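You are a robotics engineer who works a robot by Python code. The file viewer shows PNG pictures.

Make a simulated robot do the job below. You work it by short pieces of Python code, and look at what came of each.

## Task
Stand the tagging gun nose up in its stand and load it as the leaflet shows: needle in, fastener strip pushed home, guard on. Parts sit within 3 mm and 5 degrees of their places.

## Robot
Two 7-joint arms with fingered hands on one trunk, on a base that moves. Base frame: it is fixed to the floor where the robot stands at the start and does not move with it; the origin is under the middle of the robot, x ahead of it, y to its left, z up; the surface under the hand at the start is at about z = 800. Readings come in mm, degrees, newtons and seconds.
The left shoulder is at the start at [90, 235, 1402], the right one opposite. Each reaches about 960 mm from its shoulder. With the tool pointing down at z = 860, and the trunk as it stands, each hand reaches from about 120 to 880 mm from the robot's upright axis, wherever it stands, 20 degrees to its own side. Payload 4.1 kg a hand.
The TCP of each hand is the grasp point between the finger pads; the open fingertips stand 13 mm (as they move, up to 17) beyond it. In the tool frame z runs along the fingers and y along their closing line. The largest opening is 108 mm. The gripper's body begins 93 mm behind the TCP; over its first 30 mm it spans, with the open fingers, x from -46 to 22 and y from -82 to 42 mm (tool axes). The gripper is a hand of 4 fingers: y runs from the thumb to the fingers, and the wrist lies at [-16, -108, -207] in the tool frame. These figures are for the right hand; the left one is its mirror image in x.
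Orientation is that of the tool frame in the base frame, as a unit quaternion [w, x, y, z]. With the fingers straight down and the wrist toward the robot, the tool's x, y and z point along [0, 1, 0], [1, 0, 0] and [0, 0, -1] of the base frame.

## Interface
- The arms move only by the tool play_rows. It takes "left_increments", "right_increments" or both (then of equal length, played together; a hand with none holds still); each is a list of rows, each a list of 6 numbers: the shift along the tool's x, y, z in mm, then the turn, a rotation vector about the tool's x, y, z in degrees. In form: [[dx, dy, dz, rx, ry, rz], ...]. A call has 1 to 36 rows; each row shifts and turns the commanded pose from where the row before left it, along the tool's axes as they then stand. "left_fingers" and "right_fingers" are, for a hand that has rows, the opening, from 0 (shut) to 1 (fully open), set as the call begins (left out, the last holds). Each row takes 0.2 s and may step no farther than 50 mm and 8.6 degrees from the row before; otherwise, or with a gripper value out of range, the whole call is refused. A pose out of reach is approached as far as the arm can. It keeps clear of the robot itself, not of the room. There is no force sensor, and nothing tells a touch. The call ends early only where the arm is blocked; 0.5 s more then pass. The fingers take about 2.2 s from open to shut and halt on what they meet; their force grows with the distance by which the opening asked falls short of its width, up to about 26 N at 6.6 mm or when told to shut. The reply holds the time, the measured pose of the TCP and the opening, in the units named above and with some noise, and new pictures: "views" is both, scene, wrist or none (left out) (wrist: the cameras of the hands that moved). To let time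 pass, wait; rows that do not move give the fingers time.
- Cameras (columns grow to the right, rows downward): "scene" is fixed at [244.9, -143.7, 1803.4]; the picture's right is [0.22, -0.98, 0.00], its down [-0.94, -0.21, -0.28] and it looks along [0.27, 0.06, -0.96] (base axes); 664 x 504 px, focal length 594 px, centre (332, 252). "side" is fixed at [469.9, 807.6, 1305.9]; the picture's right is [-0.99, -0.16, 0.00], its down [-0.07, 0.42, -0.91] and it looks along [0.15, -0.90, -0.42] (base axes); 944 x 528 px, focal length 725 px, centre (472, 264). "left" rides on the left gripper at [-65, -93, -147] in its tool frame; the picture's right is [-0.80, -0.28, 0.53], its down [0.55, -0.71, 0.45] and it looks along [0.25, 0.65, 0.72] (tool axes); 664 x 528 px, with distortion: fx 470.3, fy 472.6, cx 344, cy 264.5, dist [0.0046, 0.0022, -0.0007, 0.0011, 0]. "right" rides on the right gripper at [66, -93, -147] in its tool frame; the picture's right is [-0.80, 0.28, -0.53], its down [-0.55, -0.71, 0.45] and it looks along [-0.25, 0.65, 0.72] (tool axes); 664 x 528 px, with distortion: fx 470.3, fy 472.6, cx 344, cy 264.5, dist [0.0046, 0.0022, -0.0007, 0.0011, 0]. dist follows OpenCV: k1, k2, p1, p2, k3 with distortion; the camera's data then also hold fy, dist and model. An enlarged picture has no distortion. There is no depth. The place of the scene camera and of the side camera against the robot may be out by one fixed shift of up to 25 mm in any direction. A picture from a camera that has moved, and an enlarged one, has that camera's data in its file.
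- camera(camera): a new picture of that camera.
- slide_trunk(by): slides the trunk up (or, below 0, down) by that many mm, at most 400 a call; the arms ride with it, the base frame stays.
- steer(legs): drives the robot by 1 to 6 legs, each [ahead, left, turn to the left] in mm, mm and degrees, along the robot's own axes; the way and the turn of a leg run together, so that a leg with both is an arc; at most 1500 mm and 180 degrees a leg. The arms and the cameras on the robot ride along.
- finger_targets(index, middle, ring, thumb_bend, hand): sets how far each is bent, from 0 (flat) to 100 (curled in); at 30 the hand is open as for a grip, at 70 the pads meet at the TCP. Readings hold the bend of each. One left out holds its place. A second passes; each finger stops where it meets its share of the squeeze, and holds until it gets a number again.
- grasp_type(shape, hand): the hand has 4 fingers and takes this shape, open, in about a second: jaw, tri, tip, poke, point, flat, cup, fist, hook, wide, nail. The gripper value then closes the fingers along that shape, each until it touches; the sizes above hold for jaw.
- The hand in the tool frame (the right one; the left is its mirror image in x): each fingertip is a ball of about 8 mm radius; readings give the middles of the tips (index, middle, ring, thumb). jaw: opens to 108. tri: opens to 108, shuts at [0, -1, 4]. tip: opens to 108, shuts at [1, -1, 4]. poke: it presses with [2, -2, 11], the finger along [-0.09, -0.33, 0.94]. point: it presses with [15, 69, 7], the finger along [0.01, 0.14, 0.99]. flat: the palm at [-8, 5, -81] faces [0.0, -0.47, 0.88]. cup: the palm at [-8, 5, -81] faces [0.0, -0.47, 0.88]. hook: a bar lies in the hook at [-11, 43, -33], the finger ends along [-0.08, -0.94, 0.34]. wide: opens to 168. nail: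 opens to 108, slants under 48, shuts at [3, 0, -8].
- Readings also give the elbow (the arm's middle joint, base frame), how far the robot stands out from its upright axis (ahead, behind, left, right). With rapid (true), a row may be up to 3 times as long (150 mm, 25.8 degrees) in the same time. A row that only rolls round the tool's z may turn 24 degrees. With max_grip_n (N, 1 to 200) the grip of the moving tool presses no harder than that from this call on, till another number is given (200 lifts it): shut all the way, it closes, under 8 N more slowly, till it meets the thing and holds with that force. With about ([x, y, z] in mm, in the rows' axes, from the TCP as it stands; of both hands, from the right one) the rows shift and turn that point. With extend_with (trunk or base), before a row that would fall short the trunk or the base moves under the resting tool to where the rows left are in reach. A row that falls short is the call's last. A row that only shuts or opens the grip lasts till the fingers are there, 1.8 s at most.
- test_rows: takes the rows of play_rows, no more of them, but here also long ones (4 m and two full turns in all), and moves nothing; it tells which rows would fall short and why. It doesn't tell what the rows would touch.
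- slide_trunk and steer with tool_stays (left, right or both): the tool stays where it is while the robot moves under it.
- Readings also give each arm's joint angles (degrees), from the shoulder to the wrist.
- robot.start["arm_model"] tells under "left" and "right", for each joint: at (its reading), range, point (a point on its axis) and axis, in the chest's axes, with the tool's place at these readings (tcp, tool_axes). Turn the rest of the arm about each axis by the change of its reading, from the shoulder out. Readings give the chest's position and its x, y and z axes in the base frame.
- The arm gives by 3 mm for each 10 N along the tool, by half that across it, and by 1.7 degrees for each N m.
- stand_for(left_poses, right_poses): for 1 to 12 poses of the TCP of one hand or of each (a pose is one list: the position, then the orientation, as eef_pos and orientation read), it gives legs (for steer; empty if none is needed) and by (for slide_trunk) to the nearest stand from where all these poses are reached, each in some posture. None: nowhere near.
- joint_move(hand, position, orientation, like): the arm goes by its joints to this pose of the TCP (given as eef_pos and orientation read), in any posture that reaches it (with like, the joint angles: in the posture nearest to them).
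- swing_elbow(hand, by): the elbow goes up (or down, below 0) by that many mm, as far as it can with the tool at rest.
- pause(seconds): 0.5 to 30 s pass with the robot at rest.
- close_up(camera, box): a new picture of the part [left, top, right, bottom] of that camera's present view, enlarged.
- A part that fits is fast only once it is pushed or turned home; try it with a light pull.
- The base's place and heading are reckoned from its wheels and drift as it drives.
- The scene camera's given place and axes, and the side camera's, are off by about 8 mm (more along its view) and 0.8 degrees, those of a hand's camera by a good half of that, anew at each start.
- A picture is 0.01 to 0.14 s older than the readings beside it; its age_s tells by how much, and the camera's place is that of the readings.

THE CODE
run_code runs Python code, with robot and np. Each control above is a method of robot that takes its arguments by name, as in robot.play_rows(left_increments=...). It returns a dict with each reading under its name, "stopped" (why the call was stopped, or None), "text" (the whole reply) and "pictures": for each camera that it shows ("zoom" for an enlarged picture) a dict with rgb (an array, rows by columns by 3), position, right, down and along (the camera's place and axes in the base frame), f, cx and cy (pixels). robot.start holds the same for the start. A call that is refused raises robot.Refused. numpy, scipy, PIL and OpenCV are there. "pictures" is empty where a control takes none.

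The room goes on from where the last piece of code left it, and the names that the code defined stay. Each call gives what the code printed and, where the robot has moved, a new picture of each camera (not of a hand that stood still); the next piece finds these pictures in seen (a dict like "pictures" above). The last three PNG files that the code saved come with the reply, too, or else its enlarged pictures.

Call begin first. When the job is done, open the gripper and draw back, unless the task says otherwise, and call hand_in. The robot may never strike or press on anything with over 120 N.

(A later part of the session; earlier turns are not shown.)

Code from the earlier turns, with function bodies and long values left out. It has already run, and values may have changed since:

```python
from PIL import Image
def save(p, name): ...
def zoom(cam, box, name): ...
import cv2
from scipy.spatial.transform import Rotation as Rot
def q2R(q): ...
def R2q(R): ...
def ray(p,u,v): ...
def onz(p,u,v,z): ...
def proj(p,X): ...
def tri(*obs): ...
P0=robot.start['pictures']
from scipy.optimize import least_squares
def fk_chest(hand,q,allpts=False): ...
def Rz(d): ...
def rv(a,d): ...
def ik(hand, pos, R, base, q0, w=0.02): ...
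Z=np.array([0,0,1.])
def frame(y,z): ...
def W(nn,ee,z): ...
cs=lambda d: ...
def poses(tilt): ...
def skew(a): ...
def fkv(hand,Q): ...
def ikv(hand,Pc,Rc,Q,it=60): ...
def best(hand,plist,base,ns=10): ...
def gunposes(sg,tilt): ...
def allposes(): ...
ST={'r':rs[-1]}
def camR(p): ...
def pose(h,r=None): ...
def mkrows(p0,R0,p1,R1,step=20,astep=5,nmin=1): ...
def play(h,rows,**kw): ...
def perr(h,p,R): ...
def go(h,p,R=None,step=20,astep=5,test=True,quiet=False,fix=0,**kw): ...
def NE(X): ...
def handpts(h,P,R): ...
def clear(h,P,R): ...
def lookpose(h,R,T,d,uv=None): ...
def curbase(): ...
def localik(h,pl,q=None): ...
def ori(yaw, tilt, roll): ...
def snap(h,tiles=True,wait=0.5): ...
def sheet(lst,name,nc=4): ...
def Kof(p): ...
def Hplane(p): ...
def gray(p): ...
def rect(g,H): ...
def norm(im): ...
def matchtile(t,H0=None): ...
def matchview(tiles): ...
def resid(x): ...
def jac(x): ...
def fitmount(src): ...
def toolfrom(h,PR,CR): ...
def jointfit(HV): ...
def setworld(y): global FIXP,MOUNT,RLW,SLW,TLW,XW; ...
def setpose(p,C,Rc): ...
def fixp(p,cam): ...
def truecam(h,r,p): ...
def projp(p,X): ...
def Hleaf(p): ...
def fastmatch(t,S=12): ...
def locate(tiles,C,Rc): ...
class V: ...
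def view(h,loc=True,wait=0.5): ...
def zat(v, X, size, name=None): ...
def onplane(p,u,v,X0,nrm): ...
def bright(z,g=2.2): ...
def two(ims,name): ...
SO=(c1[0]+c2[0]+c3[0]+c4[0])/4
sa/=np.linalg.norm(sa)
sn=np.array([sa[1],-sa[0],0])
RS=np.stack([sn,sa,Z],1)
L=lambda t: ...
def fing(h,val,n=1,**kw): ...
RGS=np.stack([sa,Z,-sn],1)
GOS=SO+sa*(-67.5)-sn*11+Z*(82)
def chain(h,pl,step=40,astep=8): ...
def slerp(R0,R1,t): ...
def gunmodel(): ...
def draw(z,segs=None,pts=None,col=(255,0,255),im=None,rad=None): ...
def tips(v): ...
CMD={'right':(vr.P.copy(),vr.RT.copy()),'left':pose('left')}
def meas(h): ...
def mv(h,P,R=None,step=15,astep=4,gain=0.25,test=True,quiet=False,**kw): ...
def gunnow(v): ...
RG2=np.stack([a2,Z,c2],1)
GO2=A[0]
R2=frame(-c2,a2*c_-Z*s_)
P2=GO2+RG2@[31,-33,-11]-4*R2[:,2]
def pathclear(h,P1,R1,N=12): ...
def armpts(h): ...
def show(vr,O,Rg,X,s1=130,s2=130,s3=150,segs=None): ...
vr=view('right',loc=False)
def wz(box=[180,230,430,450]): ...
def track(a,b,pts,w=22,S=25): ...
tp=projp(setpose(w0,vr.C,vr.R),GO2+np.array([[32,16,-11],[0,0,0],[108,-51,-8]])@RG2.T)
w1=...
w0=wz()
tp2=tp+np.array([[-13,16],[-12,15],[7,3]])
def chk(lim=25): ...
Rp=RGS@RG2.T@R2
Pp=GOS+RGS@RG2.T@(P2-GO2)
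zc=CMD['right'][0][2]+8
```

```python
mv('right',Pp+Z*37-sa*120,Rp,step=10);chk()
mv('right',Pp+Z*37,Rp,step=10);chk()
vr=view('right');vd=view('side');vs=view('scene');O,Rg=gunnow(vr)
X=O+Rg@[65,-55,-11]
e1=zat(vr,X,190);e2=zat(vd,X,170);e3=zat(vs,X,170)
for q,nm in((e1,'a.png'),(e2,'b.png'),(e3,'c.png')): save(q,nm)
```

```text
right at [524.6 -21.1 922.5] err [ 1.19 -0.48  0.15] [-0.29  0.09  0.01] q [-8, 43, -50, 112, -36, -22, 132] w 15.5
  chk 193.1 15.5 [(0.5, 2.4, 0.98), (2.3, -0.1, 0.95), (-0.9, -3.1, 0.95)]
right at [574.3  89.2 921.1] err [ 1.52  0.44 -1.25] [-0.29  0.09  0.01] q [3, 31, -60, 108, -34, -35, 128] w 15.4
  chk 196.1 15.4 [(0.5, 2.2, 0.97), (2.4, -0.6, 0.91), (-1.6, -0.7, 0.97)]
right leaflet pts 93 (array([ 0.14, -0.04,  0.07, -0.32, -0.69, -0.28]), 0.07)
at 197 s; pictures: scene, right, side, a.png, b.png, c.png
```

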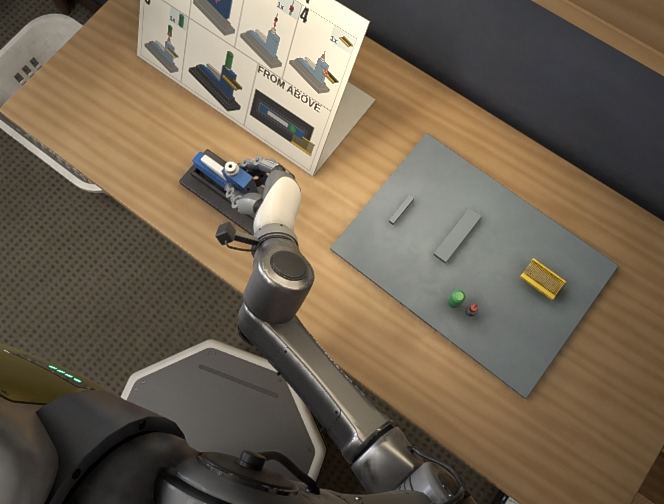

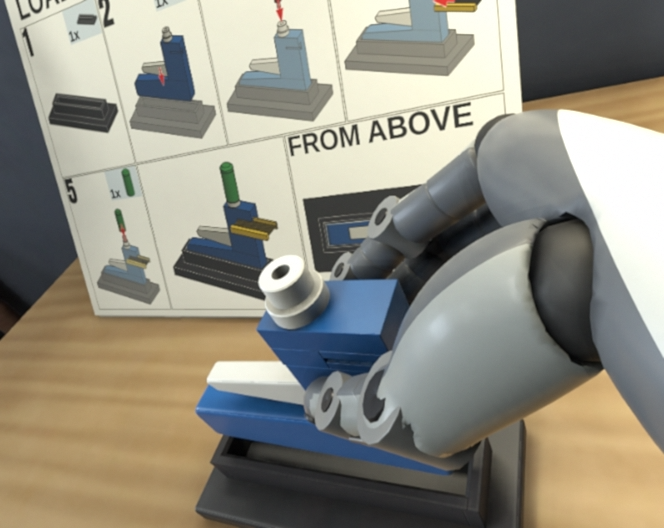

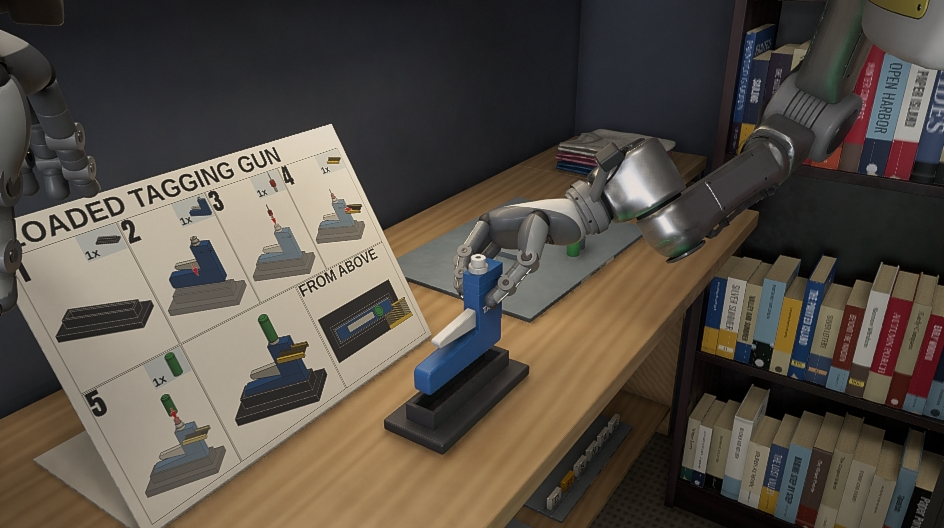

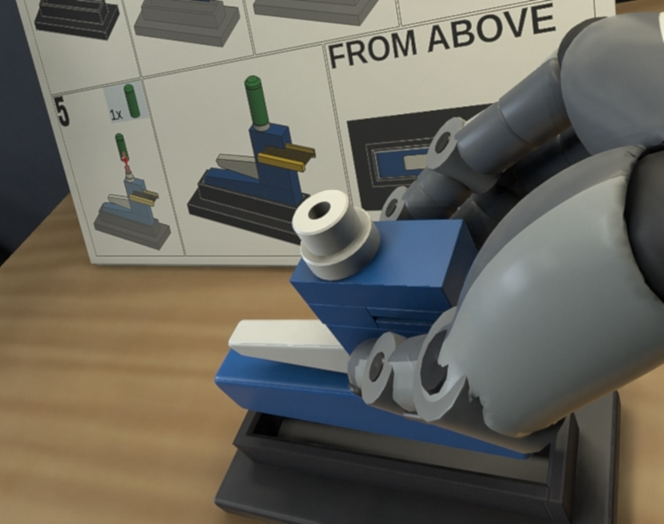

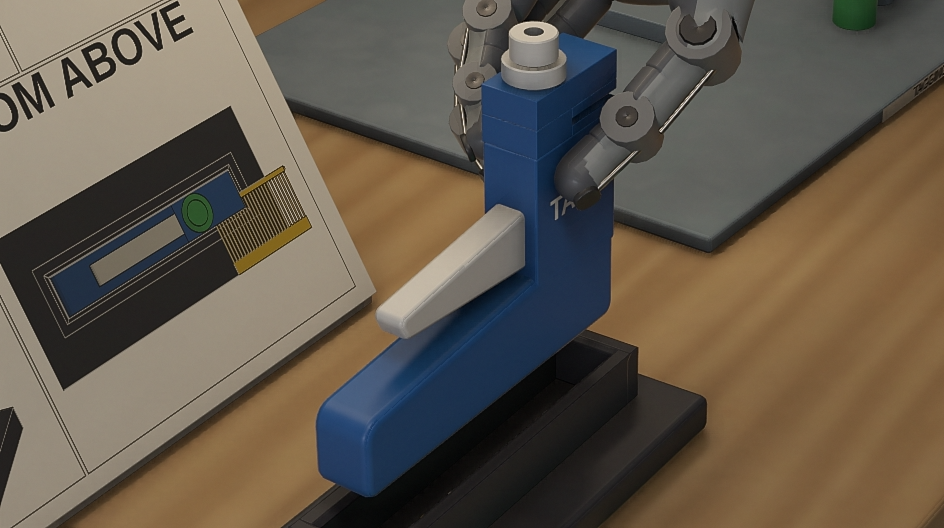

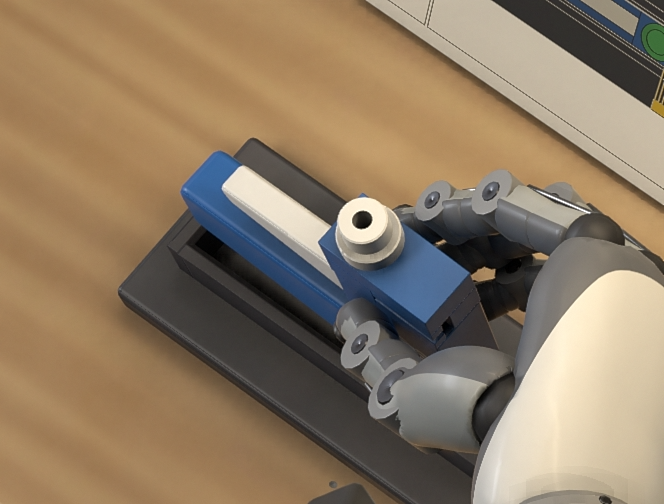

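```python
def fitpose(obs,O,Rg):
    def f(y):
        R=Rot.from_rotvec(np.radians(y[:3])).as_matrix()@Rg; out=[]
        for X,p,u,v in obs:
            Xw=O+y[3:]+R@np.array(X,float); d=(Xw-p['position'])@p['along']
            out.append((projp(p,Xw)[0]-[u,v])*d/p['f'])
        return np.concatenate(out)
    s=least_squares(f,np.zeros(6)); print('fit res mm',np.round(np.linalg.norm(s.fun.reshape(-1,2),axis=1),2))
    return O+s.x[3:],Rot.from_rotvec(np.radians(s.x[:3])).as_matrix()@Rg
pA,pB,pC,pD,pH=(0,0,0),(0,0,-21.8),(45.7,0,0),(45.7,0,-21.8),(31.9,15.9,-10.9)
obs=[(pA,e1,443,286),(pA,e2,615,48),(pA,e3,425,322),(pB,e1,464,220),(pB,e3,471,274),(pC,e1,290,280),(pC,e2,537,100),(pC,e3,318,240),(pD,e2,482,84),(pD,e3,362,193),(pH,e1,320,210),(pH,e2,533,31),(pH,e3,362,219),((45.9,-66.8,0),e2,538,282)]
O3,Rg3=fitpose(obs,O,Rg)
def rel(O,Rg):
    print('rot err (n,e,z) deg',np.degrees(Rot.from_matrix(Rg@RGS.T).as_rotvec())@RS)
    for X in([0.5,-103,-11],[135,-103,-11]): print('  bottom',(O+Rg@X-SO)@RS)
rel(O3,Rg3)
def gunmodel():
    E=[]
    def loop(pts): 
        for i in range(len(pts)):E.append((pts[i],pts[(i+1)%len(pts)]))
    out=[(0,0),(45.7,0),(45.7,-66.8),(135,-76),(135,-102),(0,-102)]
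    for c in(0,-21.8): loop([(a,b,c) for a,b in out])
    for a,b in out:E.append(((a,b,0),(a,b,-21.8)))
    loop([(0,-10.7,-4.6),(0,-10.7,-8.9),(0,-20.6,-8.9),(0,-20.6,-4.6)])
    loop([(0,-14.2,0),(26,-14.2,0),(26,-17,0),(0,-17,0)])
    return np.array(E,float)
GM=gunmodel()
for q,nm in((e1,'a.png'),(e2,'b.png'),(e3,'c.png')): Image.fromarray(draw(q,O3+GM@Rg3.T)).save(nm)
```

```text
fit res mm [0.36 0.5  0.4  0.33 0.4  0.5  0.2  0.52 0.37 0.36 0.13 0.11 0.48 0.21]
rot err (n,e,z) deg [-0.88  0.06 -1.71]
  bottom [ -2.28 -67.34  15.37]
  bottom [ 1.73 67.09 13.31]
at 197 s; pictures: a.png, b.png, c.png
```

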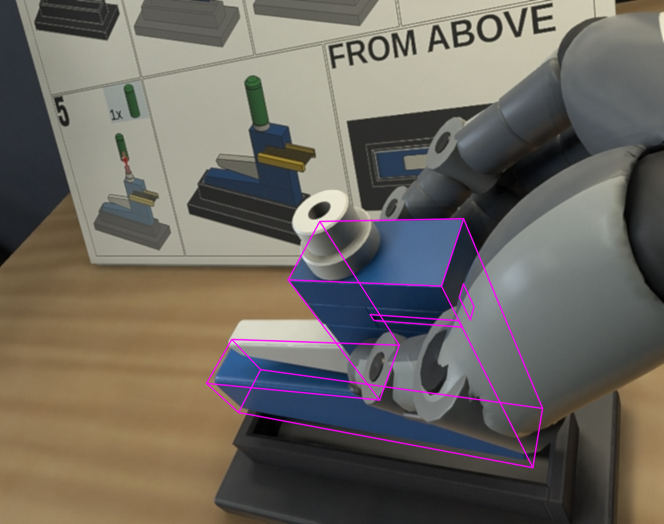

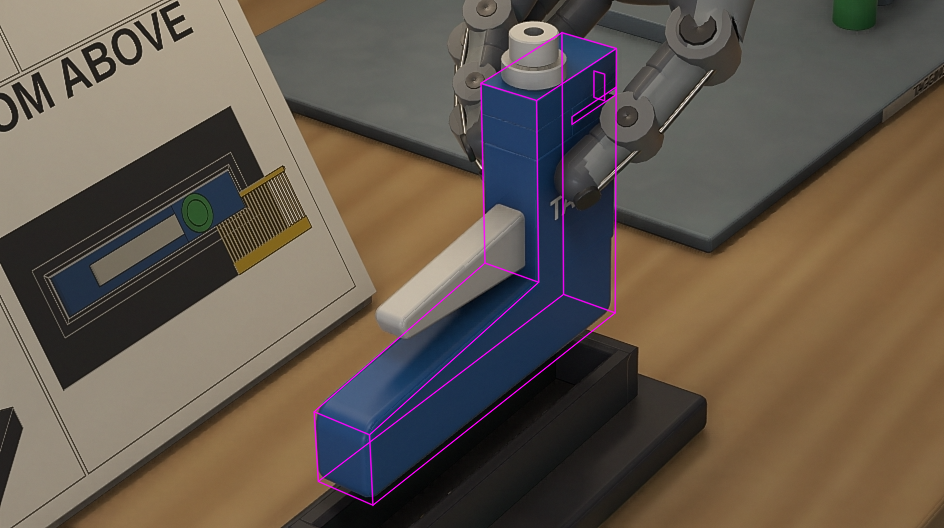

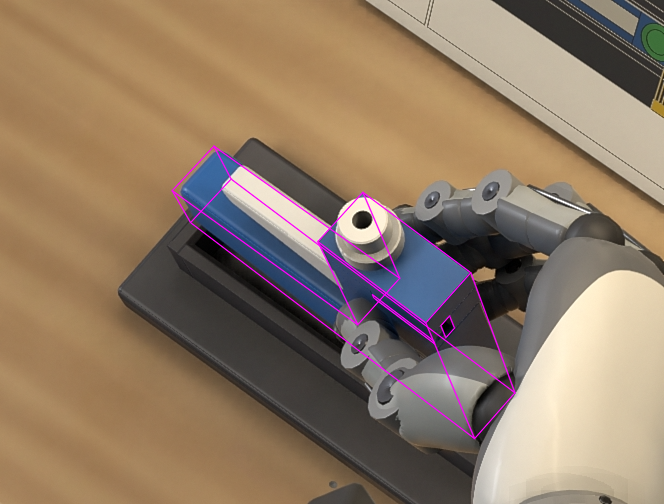

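```python
def align(h,O,Rg,Ot,Rt,**kw):
    # move the hand so that the held thing's frame (O,Rg) goes to (Ot,Rt)
    D=Rt@Rg.T; P,R=CMD[h]
    return mv(h,Ot+D@(P-O),D@R,gain=0,**kw)
Rg3=Rz(-0.15)@Rg3
GOS=SO+sa*(-67.3)-sn*10.9+Z*82
align('right',O3,Rg3,GOS+Z*23,RGS,step=3,astep=1);chk()
vr=view('right');vd=view('side');vs=view('scene');O,Rg=GOS+Z*23,RGS
X=O+Rg@[70,-80,-11]
e1=zat(vr,X,170);e2=zat(vd,X+Z*10,170);e3=zat(vs,X+Z*20,160)
for q,nm in((e1,'a.png'),(e2,'b.png'),(e3,'c.png')): 
    qq=dict(q);qq['rgb']=bright(q,1.5);Image.fromarray(draw(qq,O+GM@Rg.T)).save(nm)
```

```text
right at [573.9  87.2 908.7] err [-0.36 -0.64 -0.39] [ 0.05 -0.32 -0.19] q [2, 30, -58, 104, -36, -29, 129] w 15.5
  chk 198.1 15.5 [(-0.4, 2.1, 0.97), (1.9, -1.4, 0.9), (-2.1, -1.0, 0.98)]
right leaflet pts 89 (array([ 0.04, -0.06,  0.03,  0.19, -0.1 , -0.52]), 0.07)
at 199 s; pictures: scene, right, side, a.png, b.png, c.png
```

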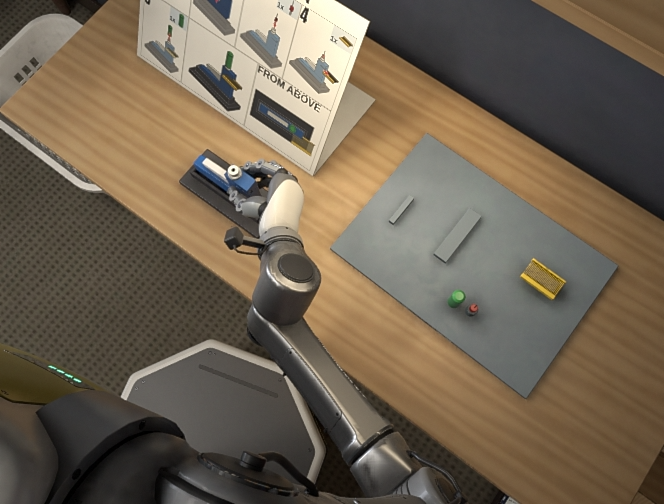

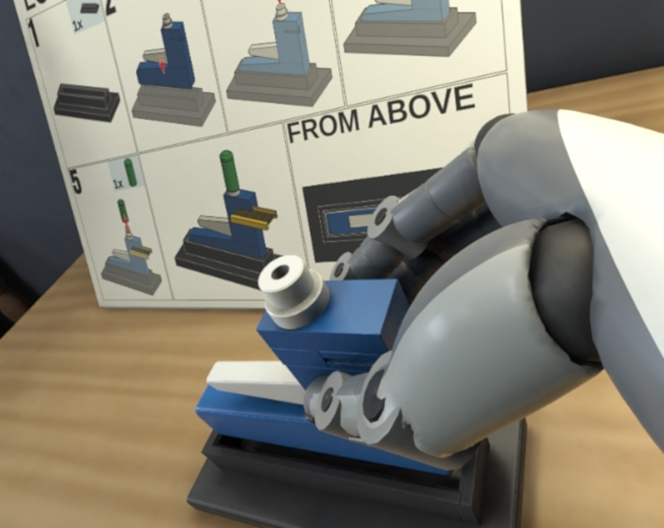

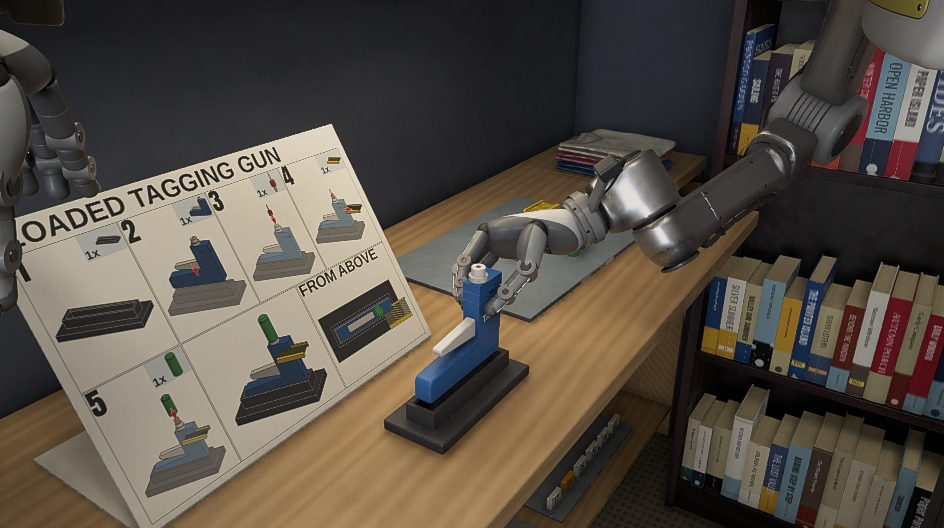

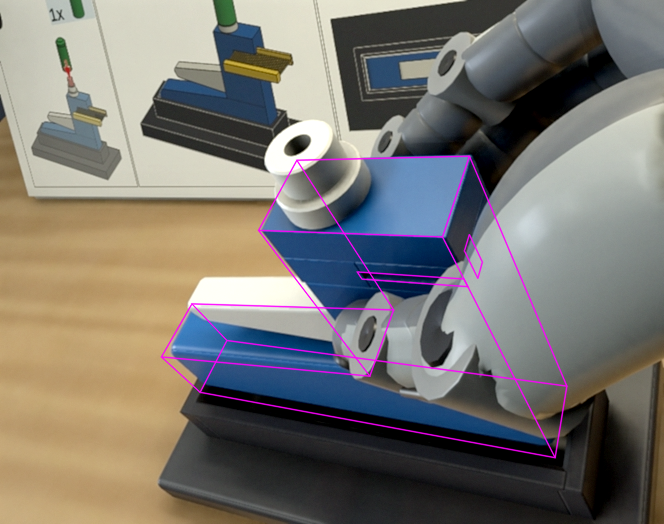

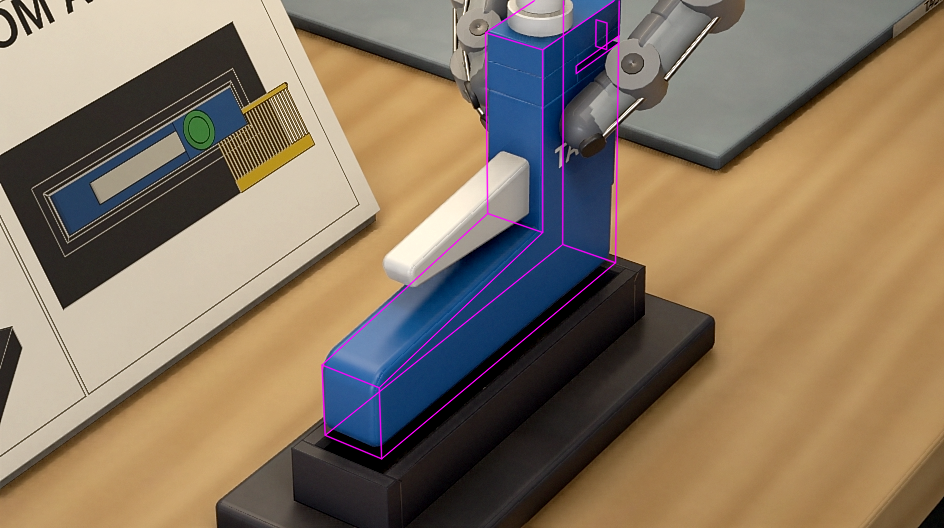

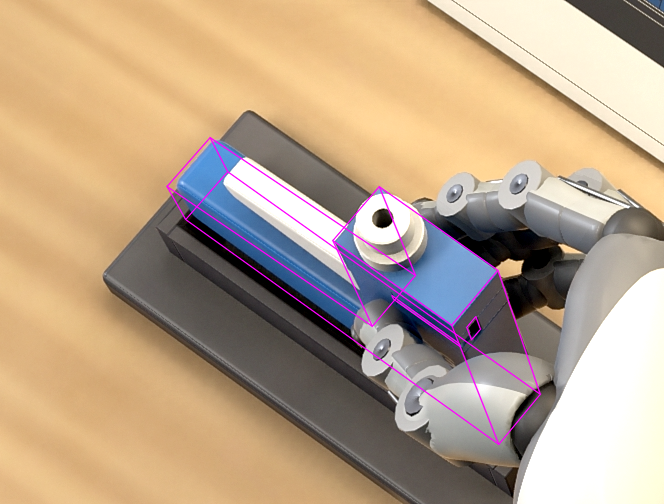

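```python
w0=wz(); tp2=tp2+np.array([[0,2],[2,-1],[-2,-1]])
align('right',GOS+Z*23,RGS,GOS+Z*22-sn*0.3,Rz(0.3)@RGS,step=2,astep=1);chk()
for dz in (3,3,4,4,4):
    mv('right',CMD['right'][0]-Z*dz,step=1.5,gain=0,test=False);chk(22)
vd=view('side');e2=zat(vd,GOS+RGS@[70,-60,-11],170);qq=dict(e2);qq['rgb']=bright(e2,1.5);Image.fromarray(draw(qq,GOS+Z*4+GM@RGS.T)).save('a.png')
```

```text
right at [574.5  87.3 908.3] err [ 0.62 -0.79  0.21] [-0.05 -0.27 -0.02] q [2, 30, -58, 104, -35, -29, 129] w 15.5
  chk 199.3 15.5 [(0.2, -0.1, 1.0), (-0.0, -0.1, 1.0), (0.7, -0.1, 1.0)]
right at [574.8  88.  905.6] err [ 0.92 -0.09  0.51] [-0.05 -0.27 -0.02] q [2, 30, -58, 104, -36, -28, 129] w 15.5
  chk 200.2 15.5 [(0.2, -0.2, 1.0), (-0.0, -0.2, 1.0), (0.8, -0.0, 1.0)]
right at [574.4  87.6 902. ] err [ 0.52 -0.49 -0.09] [-0.1  -0.12  0.08] q [2, 30, -57, 103, -36, -28, 129] w 15.5
  chk 201.2 15.5 [(0.6, -0.9, 0.99), (-0.2, -0.8, 1.0), (1.1, 0.4, 0.99)]
right at [574.4  88.5 897.9] err [ 0.52  0.41 -0.19] [ 0.09 -0.3  -0.01] q [2, 30, -58, 102, -37, -27, 130] w 15.5
  chk 202.2 15.5 [(0.4, -0.7, 1.0), (-0.4, -1.0, 1.0), (0.9, 0.6, 0.99)]
right at [574.3  87.7 894.5] err [ 0.42 -0.39  0.41] [-0.26 -0.23 -0.01] q [2, 29, -57, 101, -38, -26, 130] w 15.8
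  chk 203.3 15.8 [(1.2, -1.8, 1.0), (0.9, -2.7, 1.0), (-0.1, 1.7, 0.99)]
right at [573.7  87.3 889.6] err [-0.18 -0.79 -0.49] [ 0.02 -0.28 -0.19] q [1, 29, -57, 101, -38, -25, 130] w 15.7
  chk 204.4 15.7 [(2.5, -1.7, 0.99), (2.1, -1.6, 1.0), (-1.0, 0.2, 0.99)]
at 204 s; pictures: scene, right, side, a.png
```

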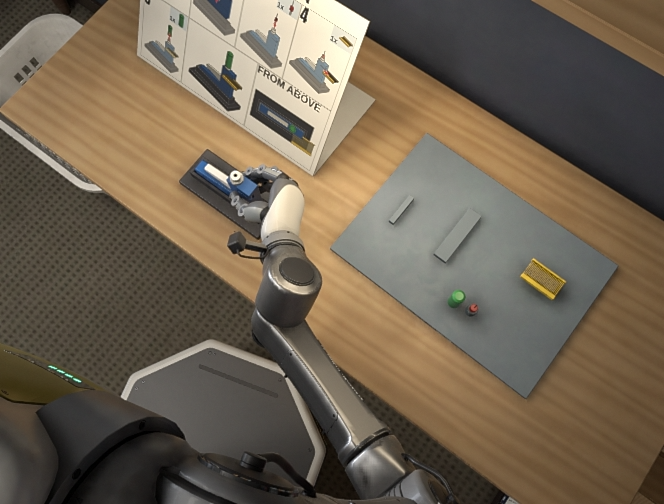

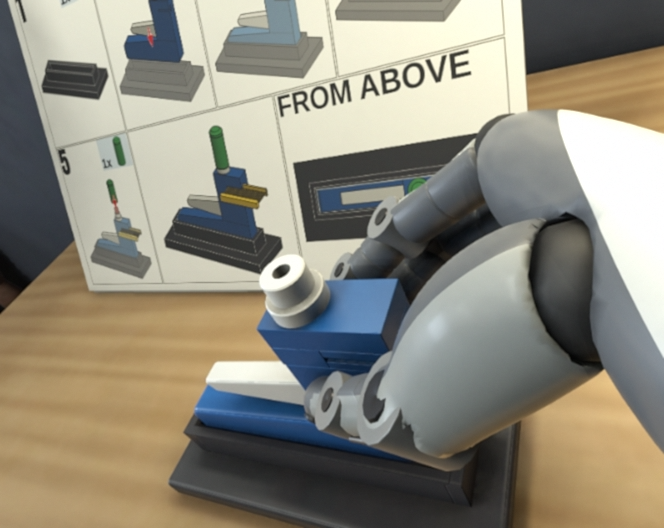

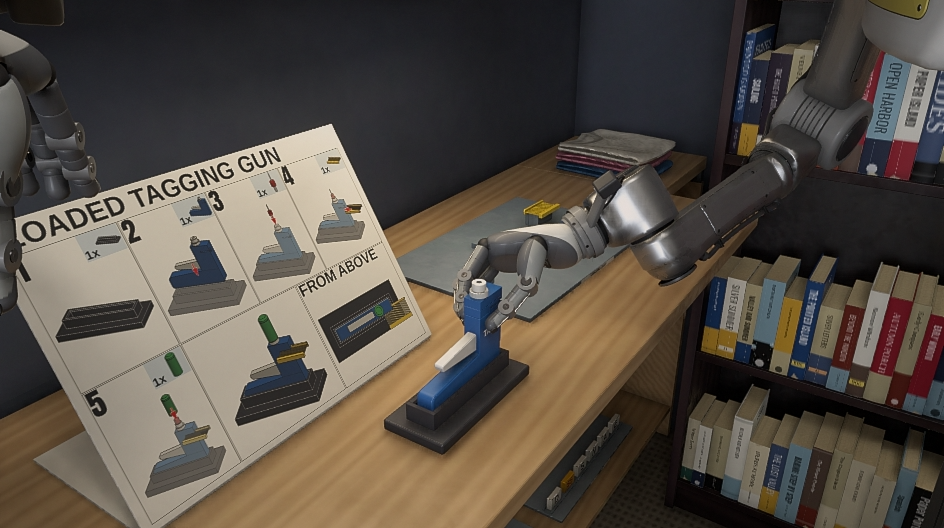

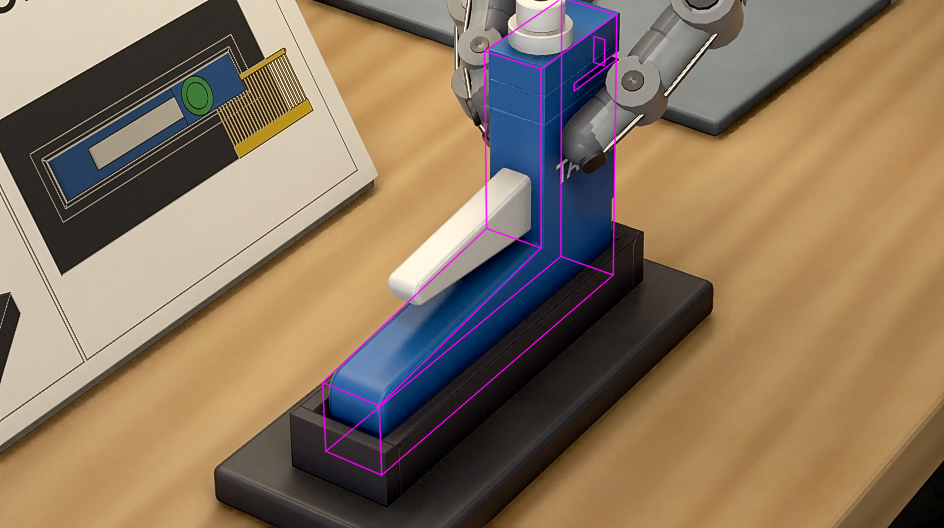

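```python
def sidez(X,size=70,cam='side'):
    v=V();v.h=cam;v.C,v.R=FIXP[cam];v.p=setpose(P0[cam],v.C,v.R);return zat(v,X,size)
Xn=GOS+RGS@[32,10,-11]; sz0=sidez(Xn,90); tps=projp(sz0,np.array([GOS+Z*4+RGS@pH,GOS+Z*4+RGS@pC])); print(sz0['f']/np.linalg.norm(Xn-sz0['position']),'px/mm')
for dz in (2,1.5,1.5,1.5,1.5):
    mv('right',CMD['right'][0]-Z*dz,step=1.5,gain=0,test=False);chk(35); print('  side',track(sz0,sidez(Xn,90),tps,S=50))
```

```text
5.868950431921595 px/mm
right at [575.7  87.7 888.2] err [ 1.82 -0.39  0.11] [ 0.05 -0.14 -0.12] q [1, 29, -56, 100, -38, -25, 130] w 15.8
  chk 205.3 15.8 [(3.4, -3.8, 0.99), (2.0, -3.2, 1.0), (-1.4, -0.1, 0.99)]
  side [(-5.0, 7.0, 0.99), (-4.2, 6.4, 0.96)]
right at [573.7  87.3 887.2] err [-0.18 -0.79  0.61] [ 0.04 -0.22  0.02] q [1, 28, -56, 100, -38, -24, 130] w 16.5
  chk 206.1 16.5 [(7.8, -5.5, 0.99), (5.0, -3.3, 1.0), (0.7, -1.0, 0.95)]
  side [(-5.8, 18.2, 0.99), (-5.5, 17.2, 0.97)]
right at [575.8  88.1 885.8] err [1.92 0.01 0.71] [ 0.04 -0.22  0.02] q [1, 28, -56, 100, -39, -24, 130] w 15.6
  chk 206.8 15.6 [(5.4, -5.0, 0.99), (2.6, -3.4, 1.0), (0.8, -1.1, 0.93)]
  side [(-5.3, 23.6, 0.98), (-5.0, 22.9, 0.98)]
right at [575.9  87.9 885.5] err [ 2.02 -0.19  1.91] [-0.09 -0.3   0.06] q [1, 28, -56, 99, -39, -24, 130] w 15.6
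  chk 207.4 15.6 [(4.2, -6.9, 0.99), (1.4, -5.0, 1.0), (0.1, -1.6, 0.93)]
  side [(-5.4, 23.2, 0.98), (-5.1, 22.7, 0.98)]
right at [573.9  86.6 884.2] err [ 0.02 -1.49  2.11] [ 0.09 -0.3  -0.01] q [1, 28, -56, 99, -39, -24, 130] w 15.6
  chk 208.2 15.6 [(3.7, -8.8, 0.99), (0.9, -7.0, 1.0), (0.2, -2.7, 0.93)]
  side [(-4.3, 23.9, 0.99), (-4.0, 23.3, 0.97)]
at 208 s; pictures: scene, right, side, 490_zoom.png, 492_zoom.png, 493_zoom.png
```

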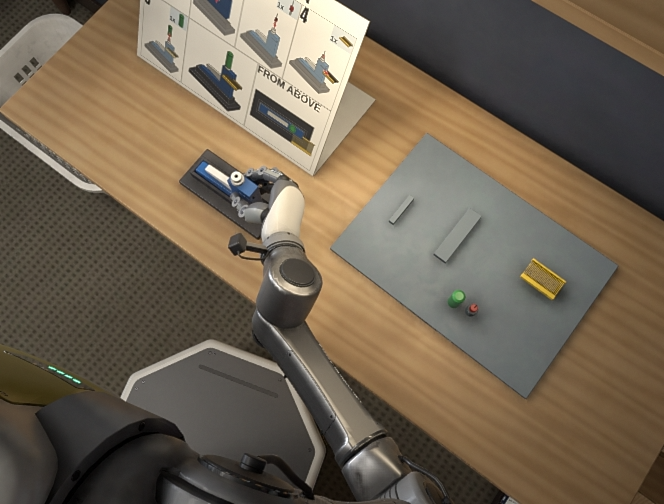

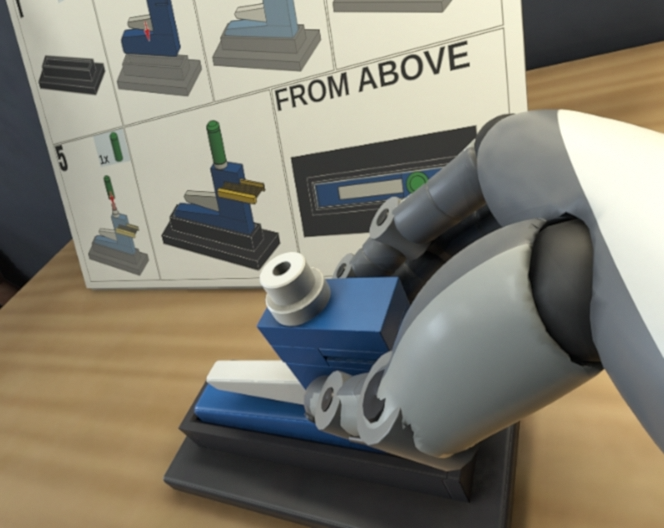

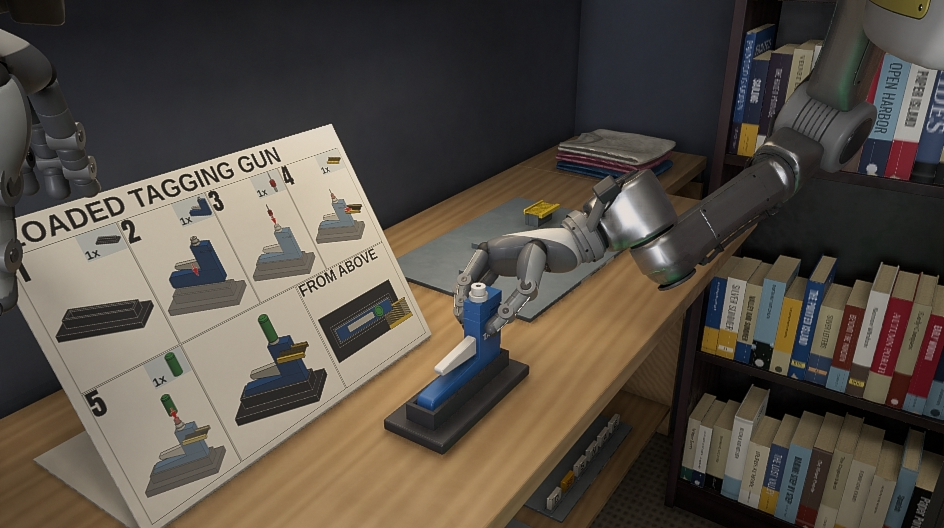

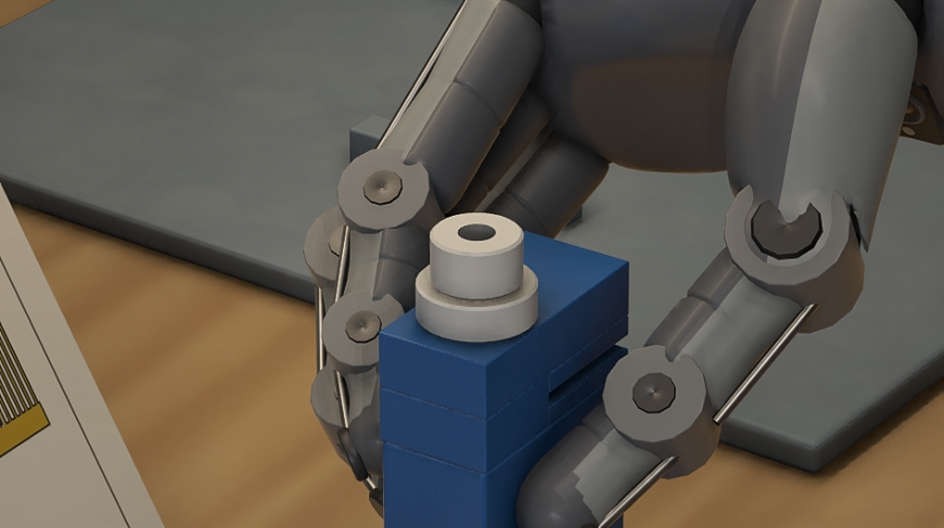

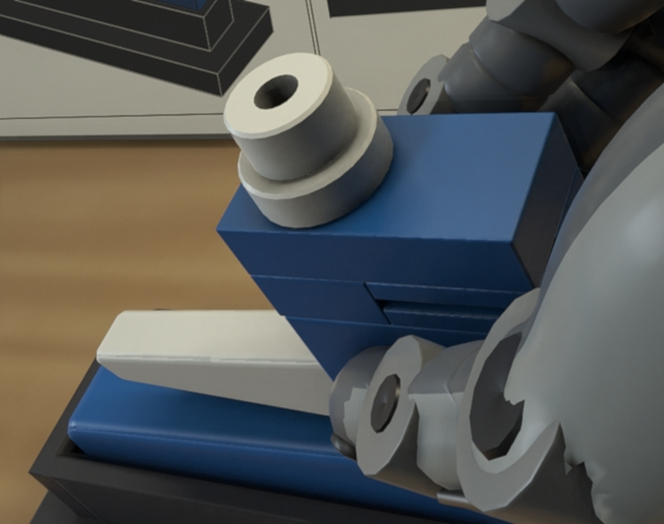

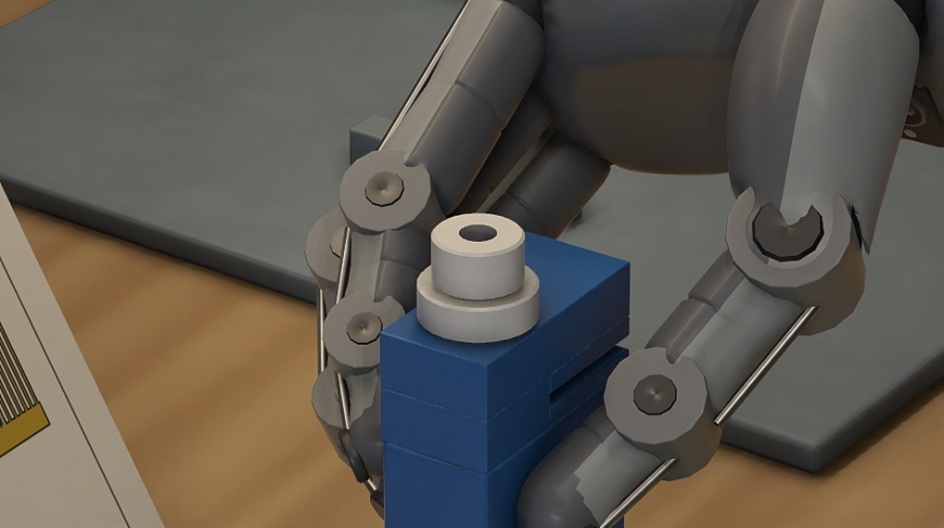

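```python
Xs=SO+RS@[-18,75,-10]; sb0=sidez(Xs,70); tpb=projp(sb0,np.array([c2_ for c2_ in (SO+RS@[-18.3,75,0],SO+RS@[-39,89,-22])]))
for dz in (3.5,1,1):
    mv('right',CMD['right'][0]+Z*dz,step=1.5,gain=0,test=False);chk(35); print('  side',track(sz0,sidez(Xn,90),tps,S=50),'stand',track(sb0,sidez(Xs,70),tpb))
```

```text
right at [574.1  88.5 886.9] err [0.22 0.41 1.31] [-0.01 -0.25  0.1 ] q [1, 28, -56, 100, -38, -25, 130] w 15.8
  chk 209.2 15.8 [(4.6, -5.0, 0.99), (1.1, -3.2, 1.0), (2.7, -0.9, 0.94)]
  side [(-7.4, 19.7, 0.98), (-6.7, 19.1, 0.97)] stand [(0.0, -0.0, 0.99), (-0.0, -0.0, 0.99)]
right at [573.6  88.2 886.9] err [-0.28  0.11  0.31] [-0.01 -0.25  0.1 ] q [1, 28, -56, 100, -38, -24, 130] w 15.7
  chk 209.9 15.7 [(6.0, -4.9, 1.0), (3.3, -3.1, 1.0), (-0.0, -1.2, 0.95)]
  side [(-2.9, 18.0, 0.99), (-2.6, 17.3, 0.97)] stand [(0.1, 0.0, 0.99), (-0.0, -0.0, 0.99)]
right at [574.5  87.4 886.7] err [ 0.62 -0.69 -0.89] [-0.01 -0.25  0.1 ] q [1, 28, -56, 100, -38, -25, 130] w 15.7
  chk 210.7 15.7 [(6.5, -5.4, 0.99), (3.7, -3.3, 1.0), (0.1, -1.7, 0.98)]
  side [(-4.9, 11.5, 0.97), (-5.0, 10.8, 0.98)] stand [(0.0, 0.0, 0.99), (-0.0, -0.0, 0.99)]
at 211 s; pictures: scene, side, 505_zoom.png, 506_zoom.png, 507_zoom.png
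```

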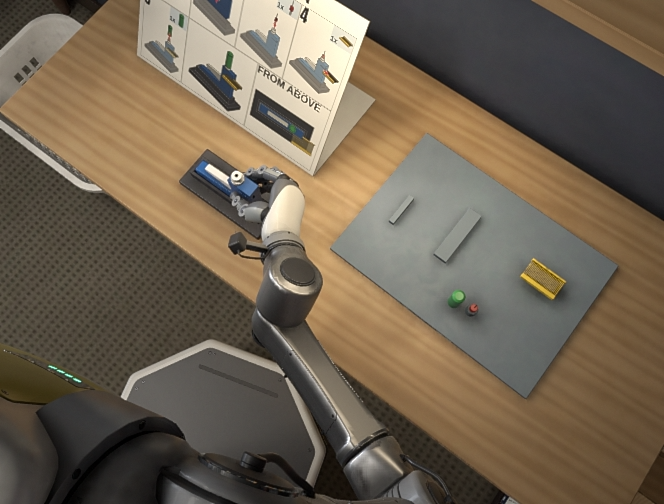

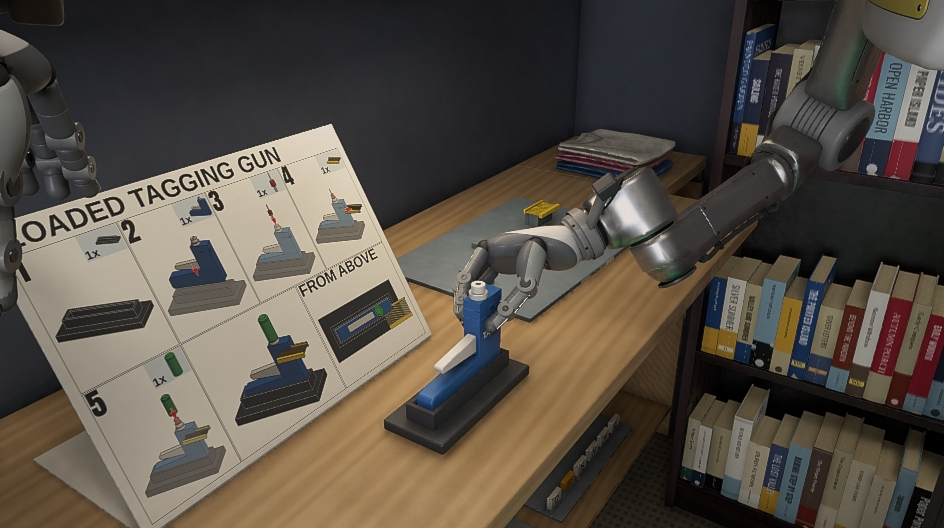

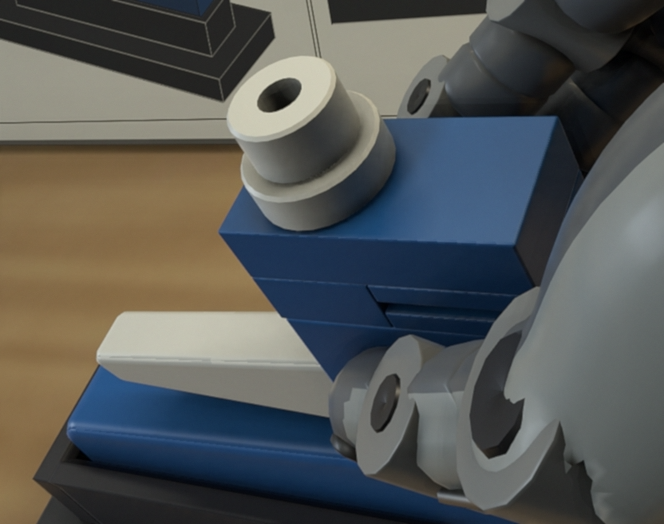

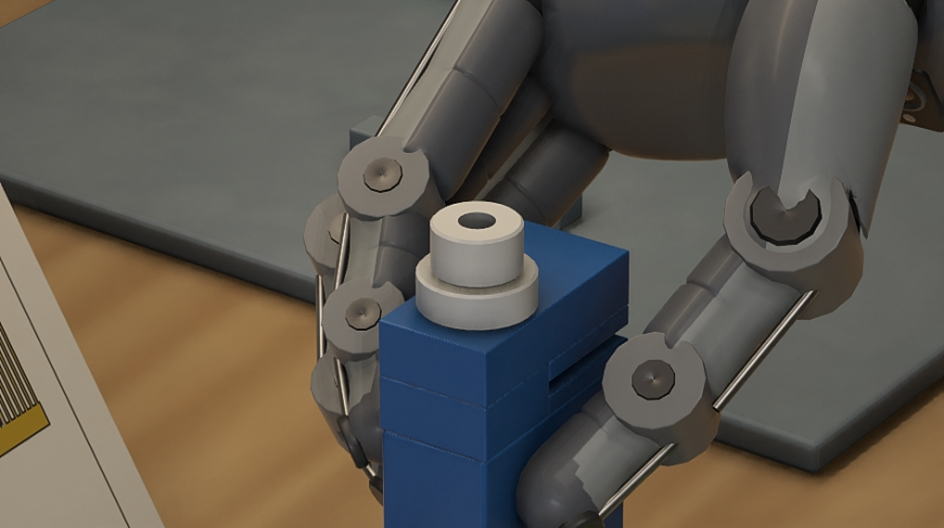

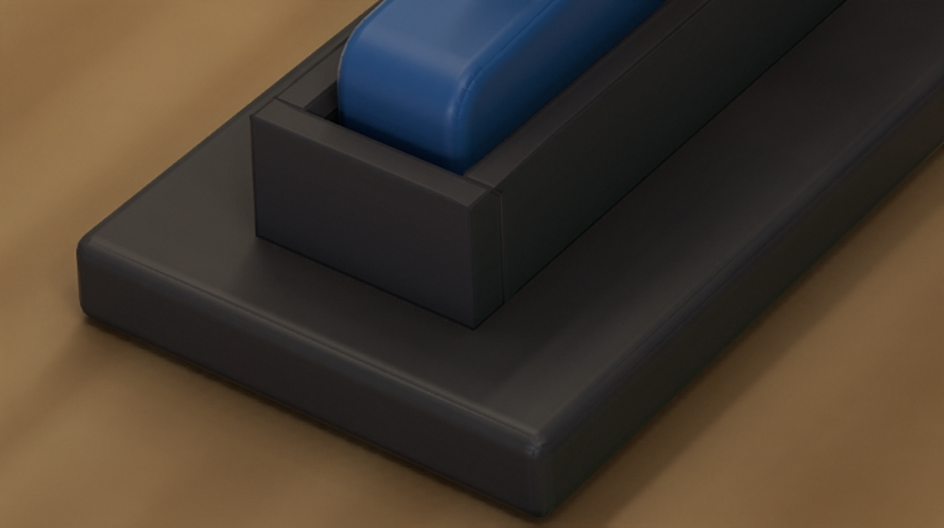

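```python
mv('right',CMD['right'][0]-Z*3.0,step=1.5,gain=0,test=False); print('  side',track(sz0,sidez(Xn,90),tps,S=50))
fing('right',0.3,max_grip_n=14); print('  side',track(sz0,sidez(Xn,90),tps,S=50))
fing('right',0.55); print('  side',track(sz0,sidez(Xn,90),tps,S=50))
mv('right',CMD['right'][0]-CMD['right'][1][:,2]*110,step=10)
vr=view('right');vd=view('side');vs=view('scene')
X=GOS+RGS@[22,0,-11]
e1=zat(vr,X,80,'a.png');e2=zat(vd,X,70,'b.png');e3=zat(vs,X,90,'c.png')
```

```text
right at [573.5  87.1 885.1] err [-0.38 -0.99  0.51] [-0.01 -0.25  0.1 ] q [1, 28, -56, 100, -38, -24, 130] w 15.4
  side [(-6.2, 22.5, 0.97), (-5.8, 21.8, 0.97)]
open 0.3 32.5 [58.0, 58.0, 58.0, 58.0] [[8.9, 23.1, 4.1], [-10.0, 24.0, 3.5], [-27.0, 25.2, 0.1], [-1.1, -24.4, 2.4]]
  side [(-4.0, 23.3, 0.98), (-3.6, 22.9, 0.98)]
open 0.55 59.3 [48.0, 48.0, 48.0, 48.0] [[9.1, 36.7, 3.6], [-9.5, 36.9, 3.8], [-27.9, 37.3, 0.0], [-4.2, -37.7, 3.0]]
  side [(-4.0, 23.3, 0.98), (-3.6, 23.0, 0.97)]
right at [539.8   3.1 946.8] err [ 0.28 -0.74  0.39] [-0.01 -0.25  0.1 ] q [-2, 45, -54, 115, -33, -26, 132] w 59.3
right leaflet pts 135 (array([ 0.04, -0.01, -0.05, -0.64, -0.66,  0.17]), 0.06)
at 218 s; pictures: scene, right, side, a.png, b.png, c.png
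```

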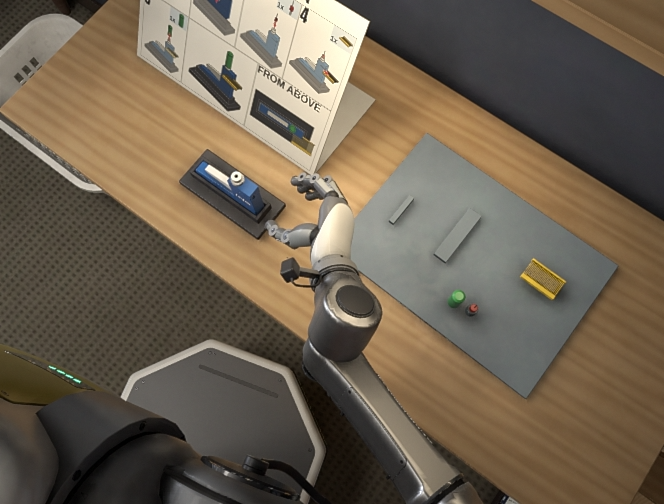

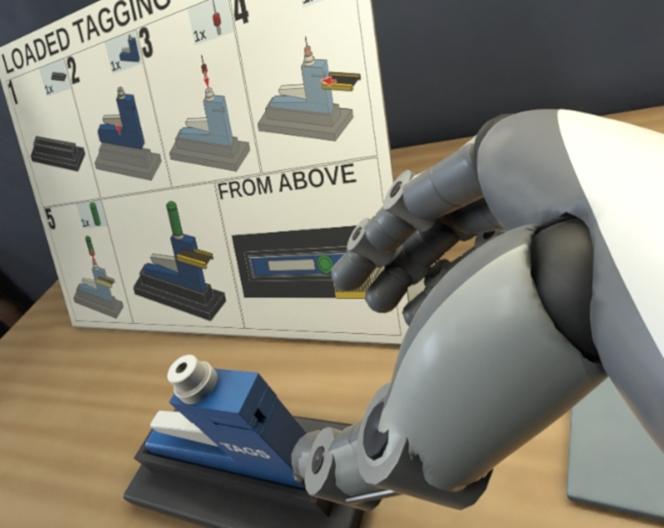

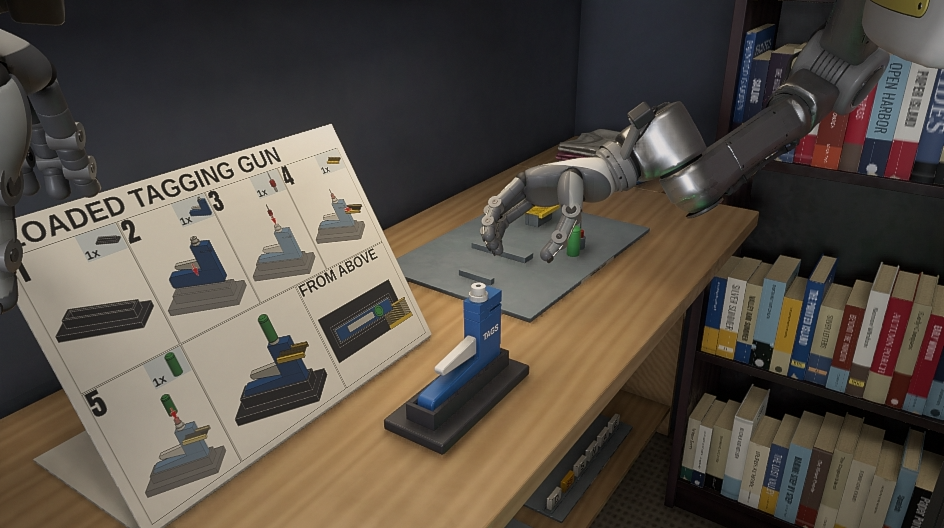

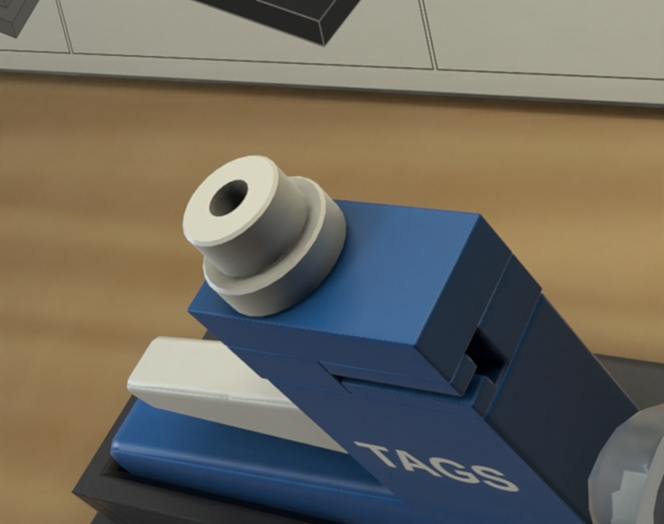

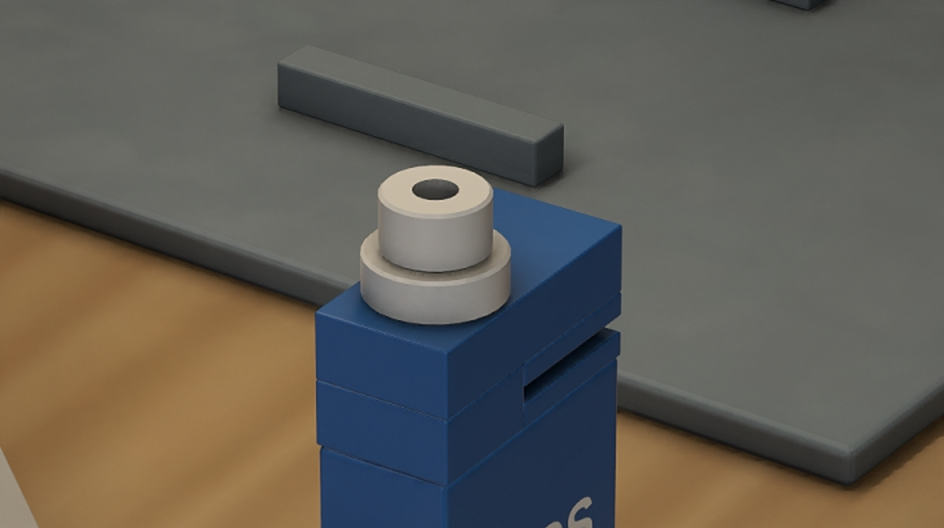

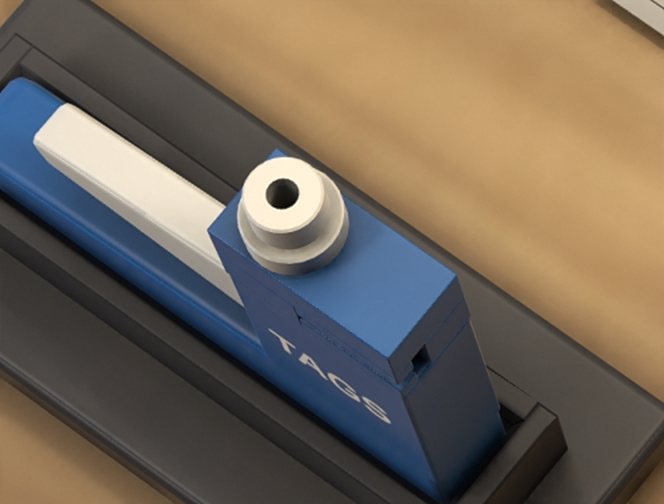

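```python
obs=[(pA,e1,415,347),(pA,e2,622,225),(pA,e3,388,360),(pB,e1,479,213),(pB,e3,457,277),(pC,e1,188,311),(pC,e2,447,353),(pC,e3,208,230),(pD,e2,316,311),(pD,e3,276,150),(pH,e1,228.5,198),(pH,e2,435.5,189.5),(pH,e3,282,193.5)]
O4,Rg4=fitpose(obs,GOS,RGS);rel(O4,Rg4);print(O4-GOS)
HOLE,er=tri((e1,228.5,198),(e2,435.5,189.5),(e3,282,193.5));print(HOLE,er,(HOLE-O4)@Rg4)
mm=lambda z,X:((X-z['position'])@z['along'])/z['f']
print('hole d',47*mm(e2,HOLE),'nose d',115*mm(e2,HOLE),'collar d',151*mm(e2,HOLE))
gunref={'side':e2,'scene':e3,'O':O4,'R':Rg4}
Xnd=np.array([468,-318,838.])
n1=zat(vd,Xnd,60,'a.png');n2=zat(vs,Xnd+[5,10,0],70,'b.png')
```

```text
fit res mm [0.24 0.2  0.2  0.3  0.35 0.24 0.06 0.19 0.06 0.44 0.26 0.17 0.28]
rot err (n,e,z) deg [-0.15 -0.06  0.03]
  bottom [ -0.01 -68.2  -20.97]
  bottom [ -0.09  66.3  -21.32]
[-0.67 -0.95  0.02]
[574.01  91.91 932.11] [0.09, 0.07, 0.08] [ 32.    16.12 -10.98]
hole d 6.497097600778043 nose d 15.897153704031382 collar d 20.87365399398903
at 218 s; pictures: a.png, b.png
```

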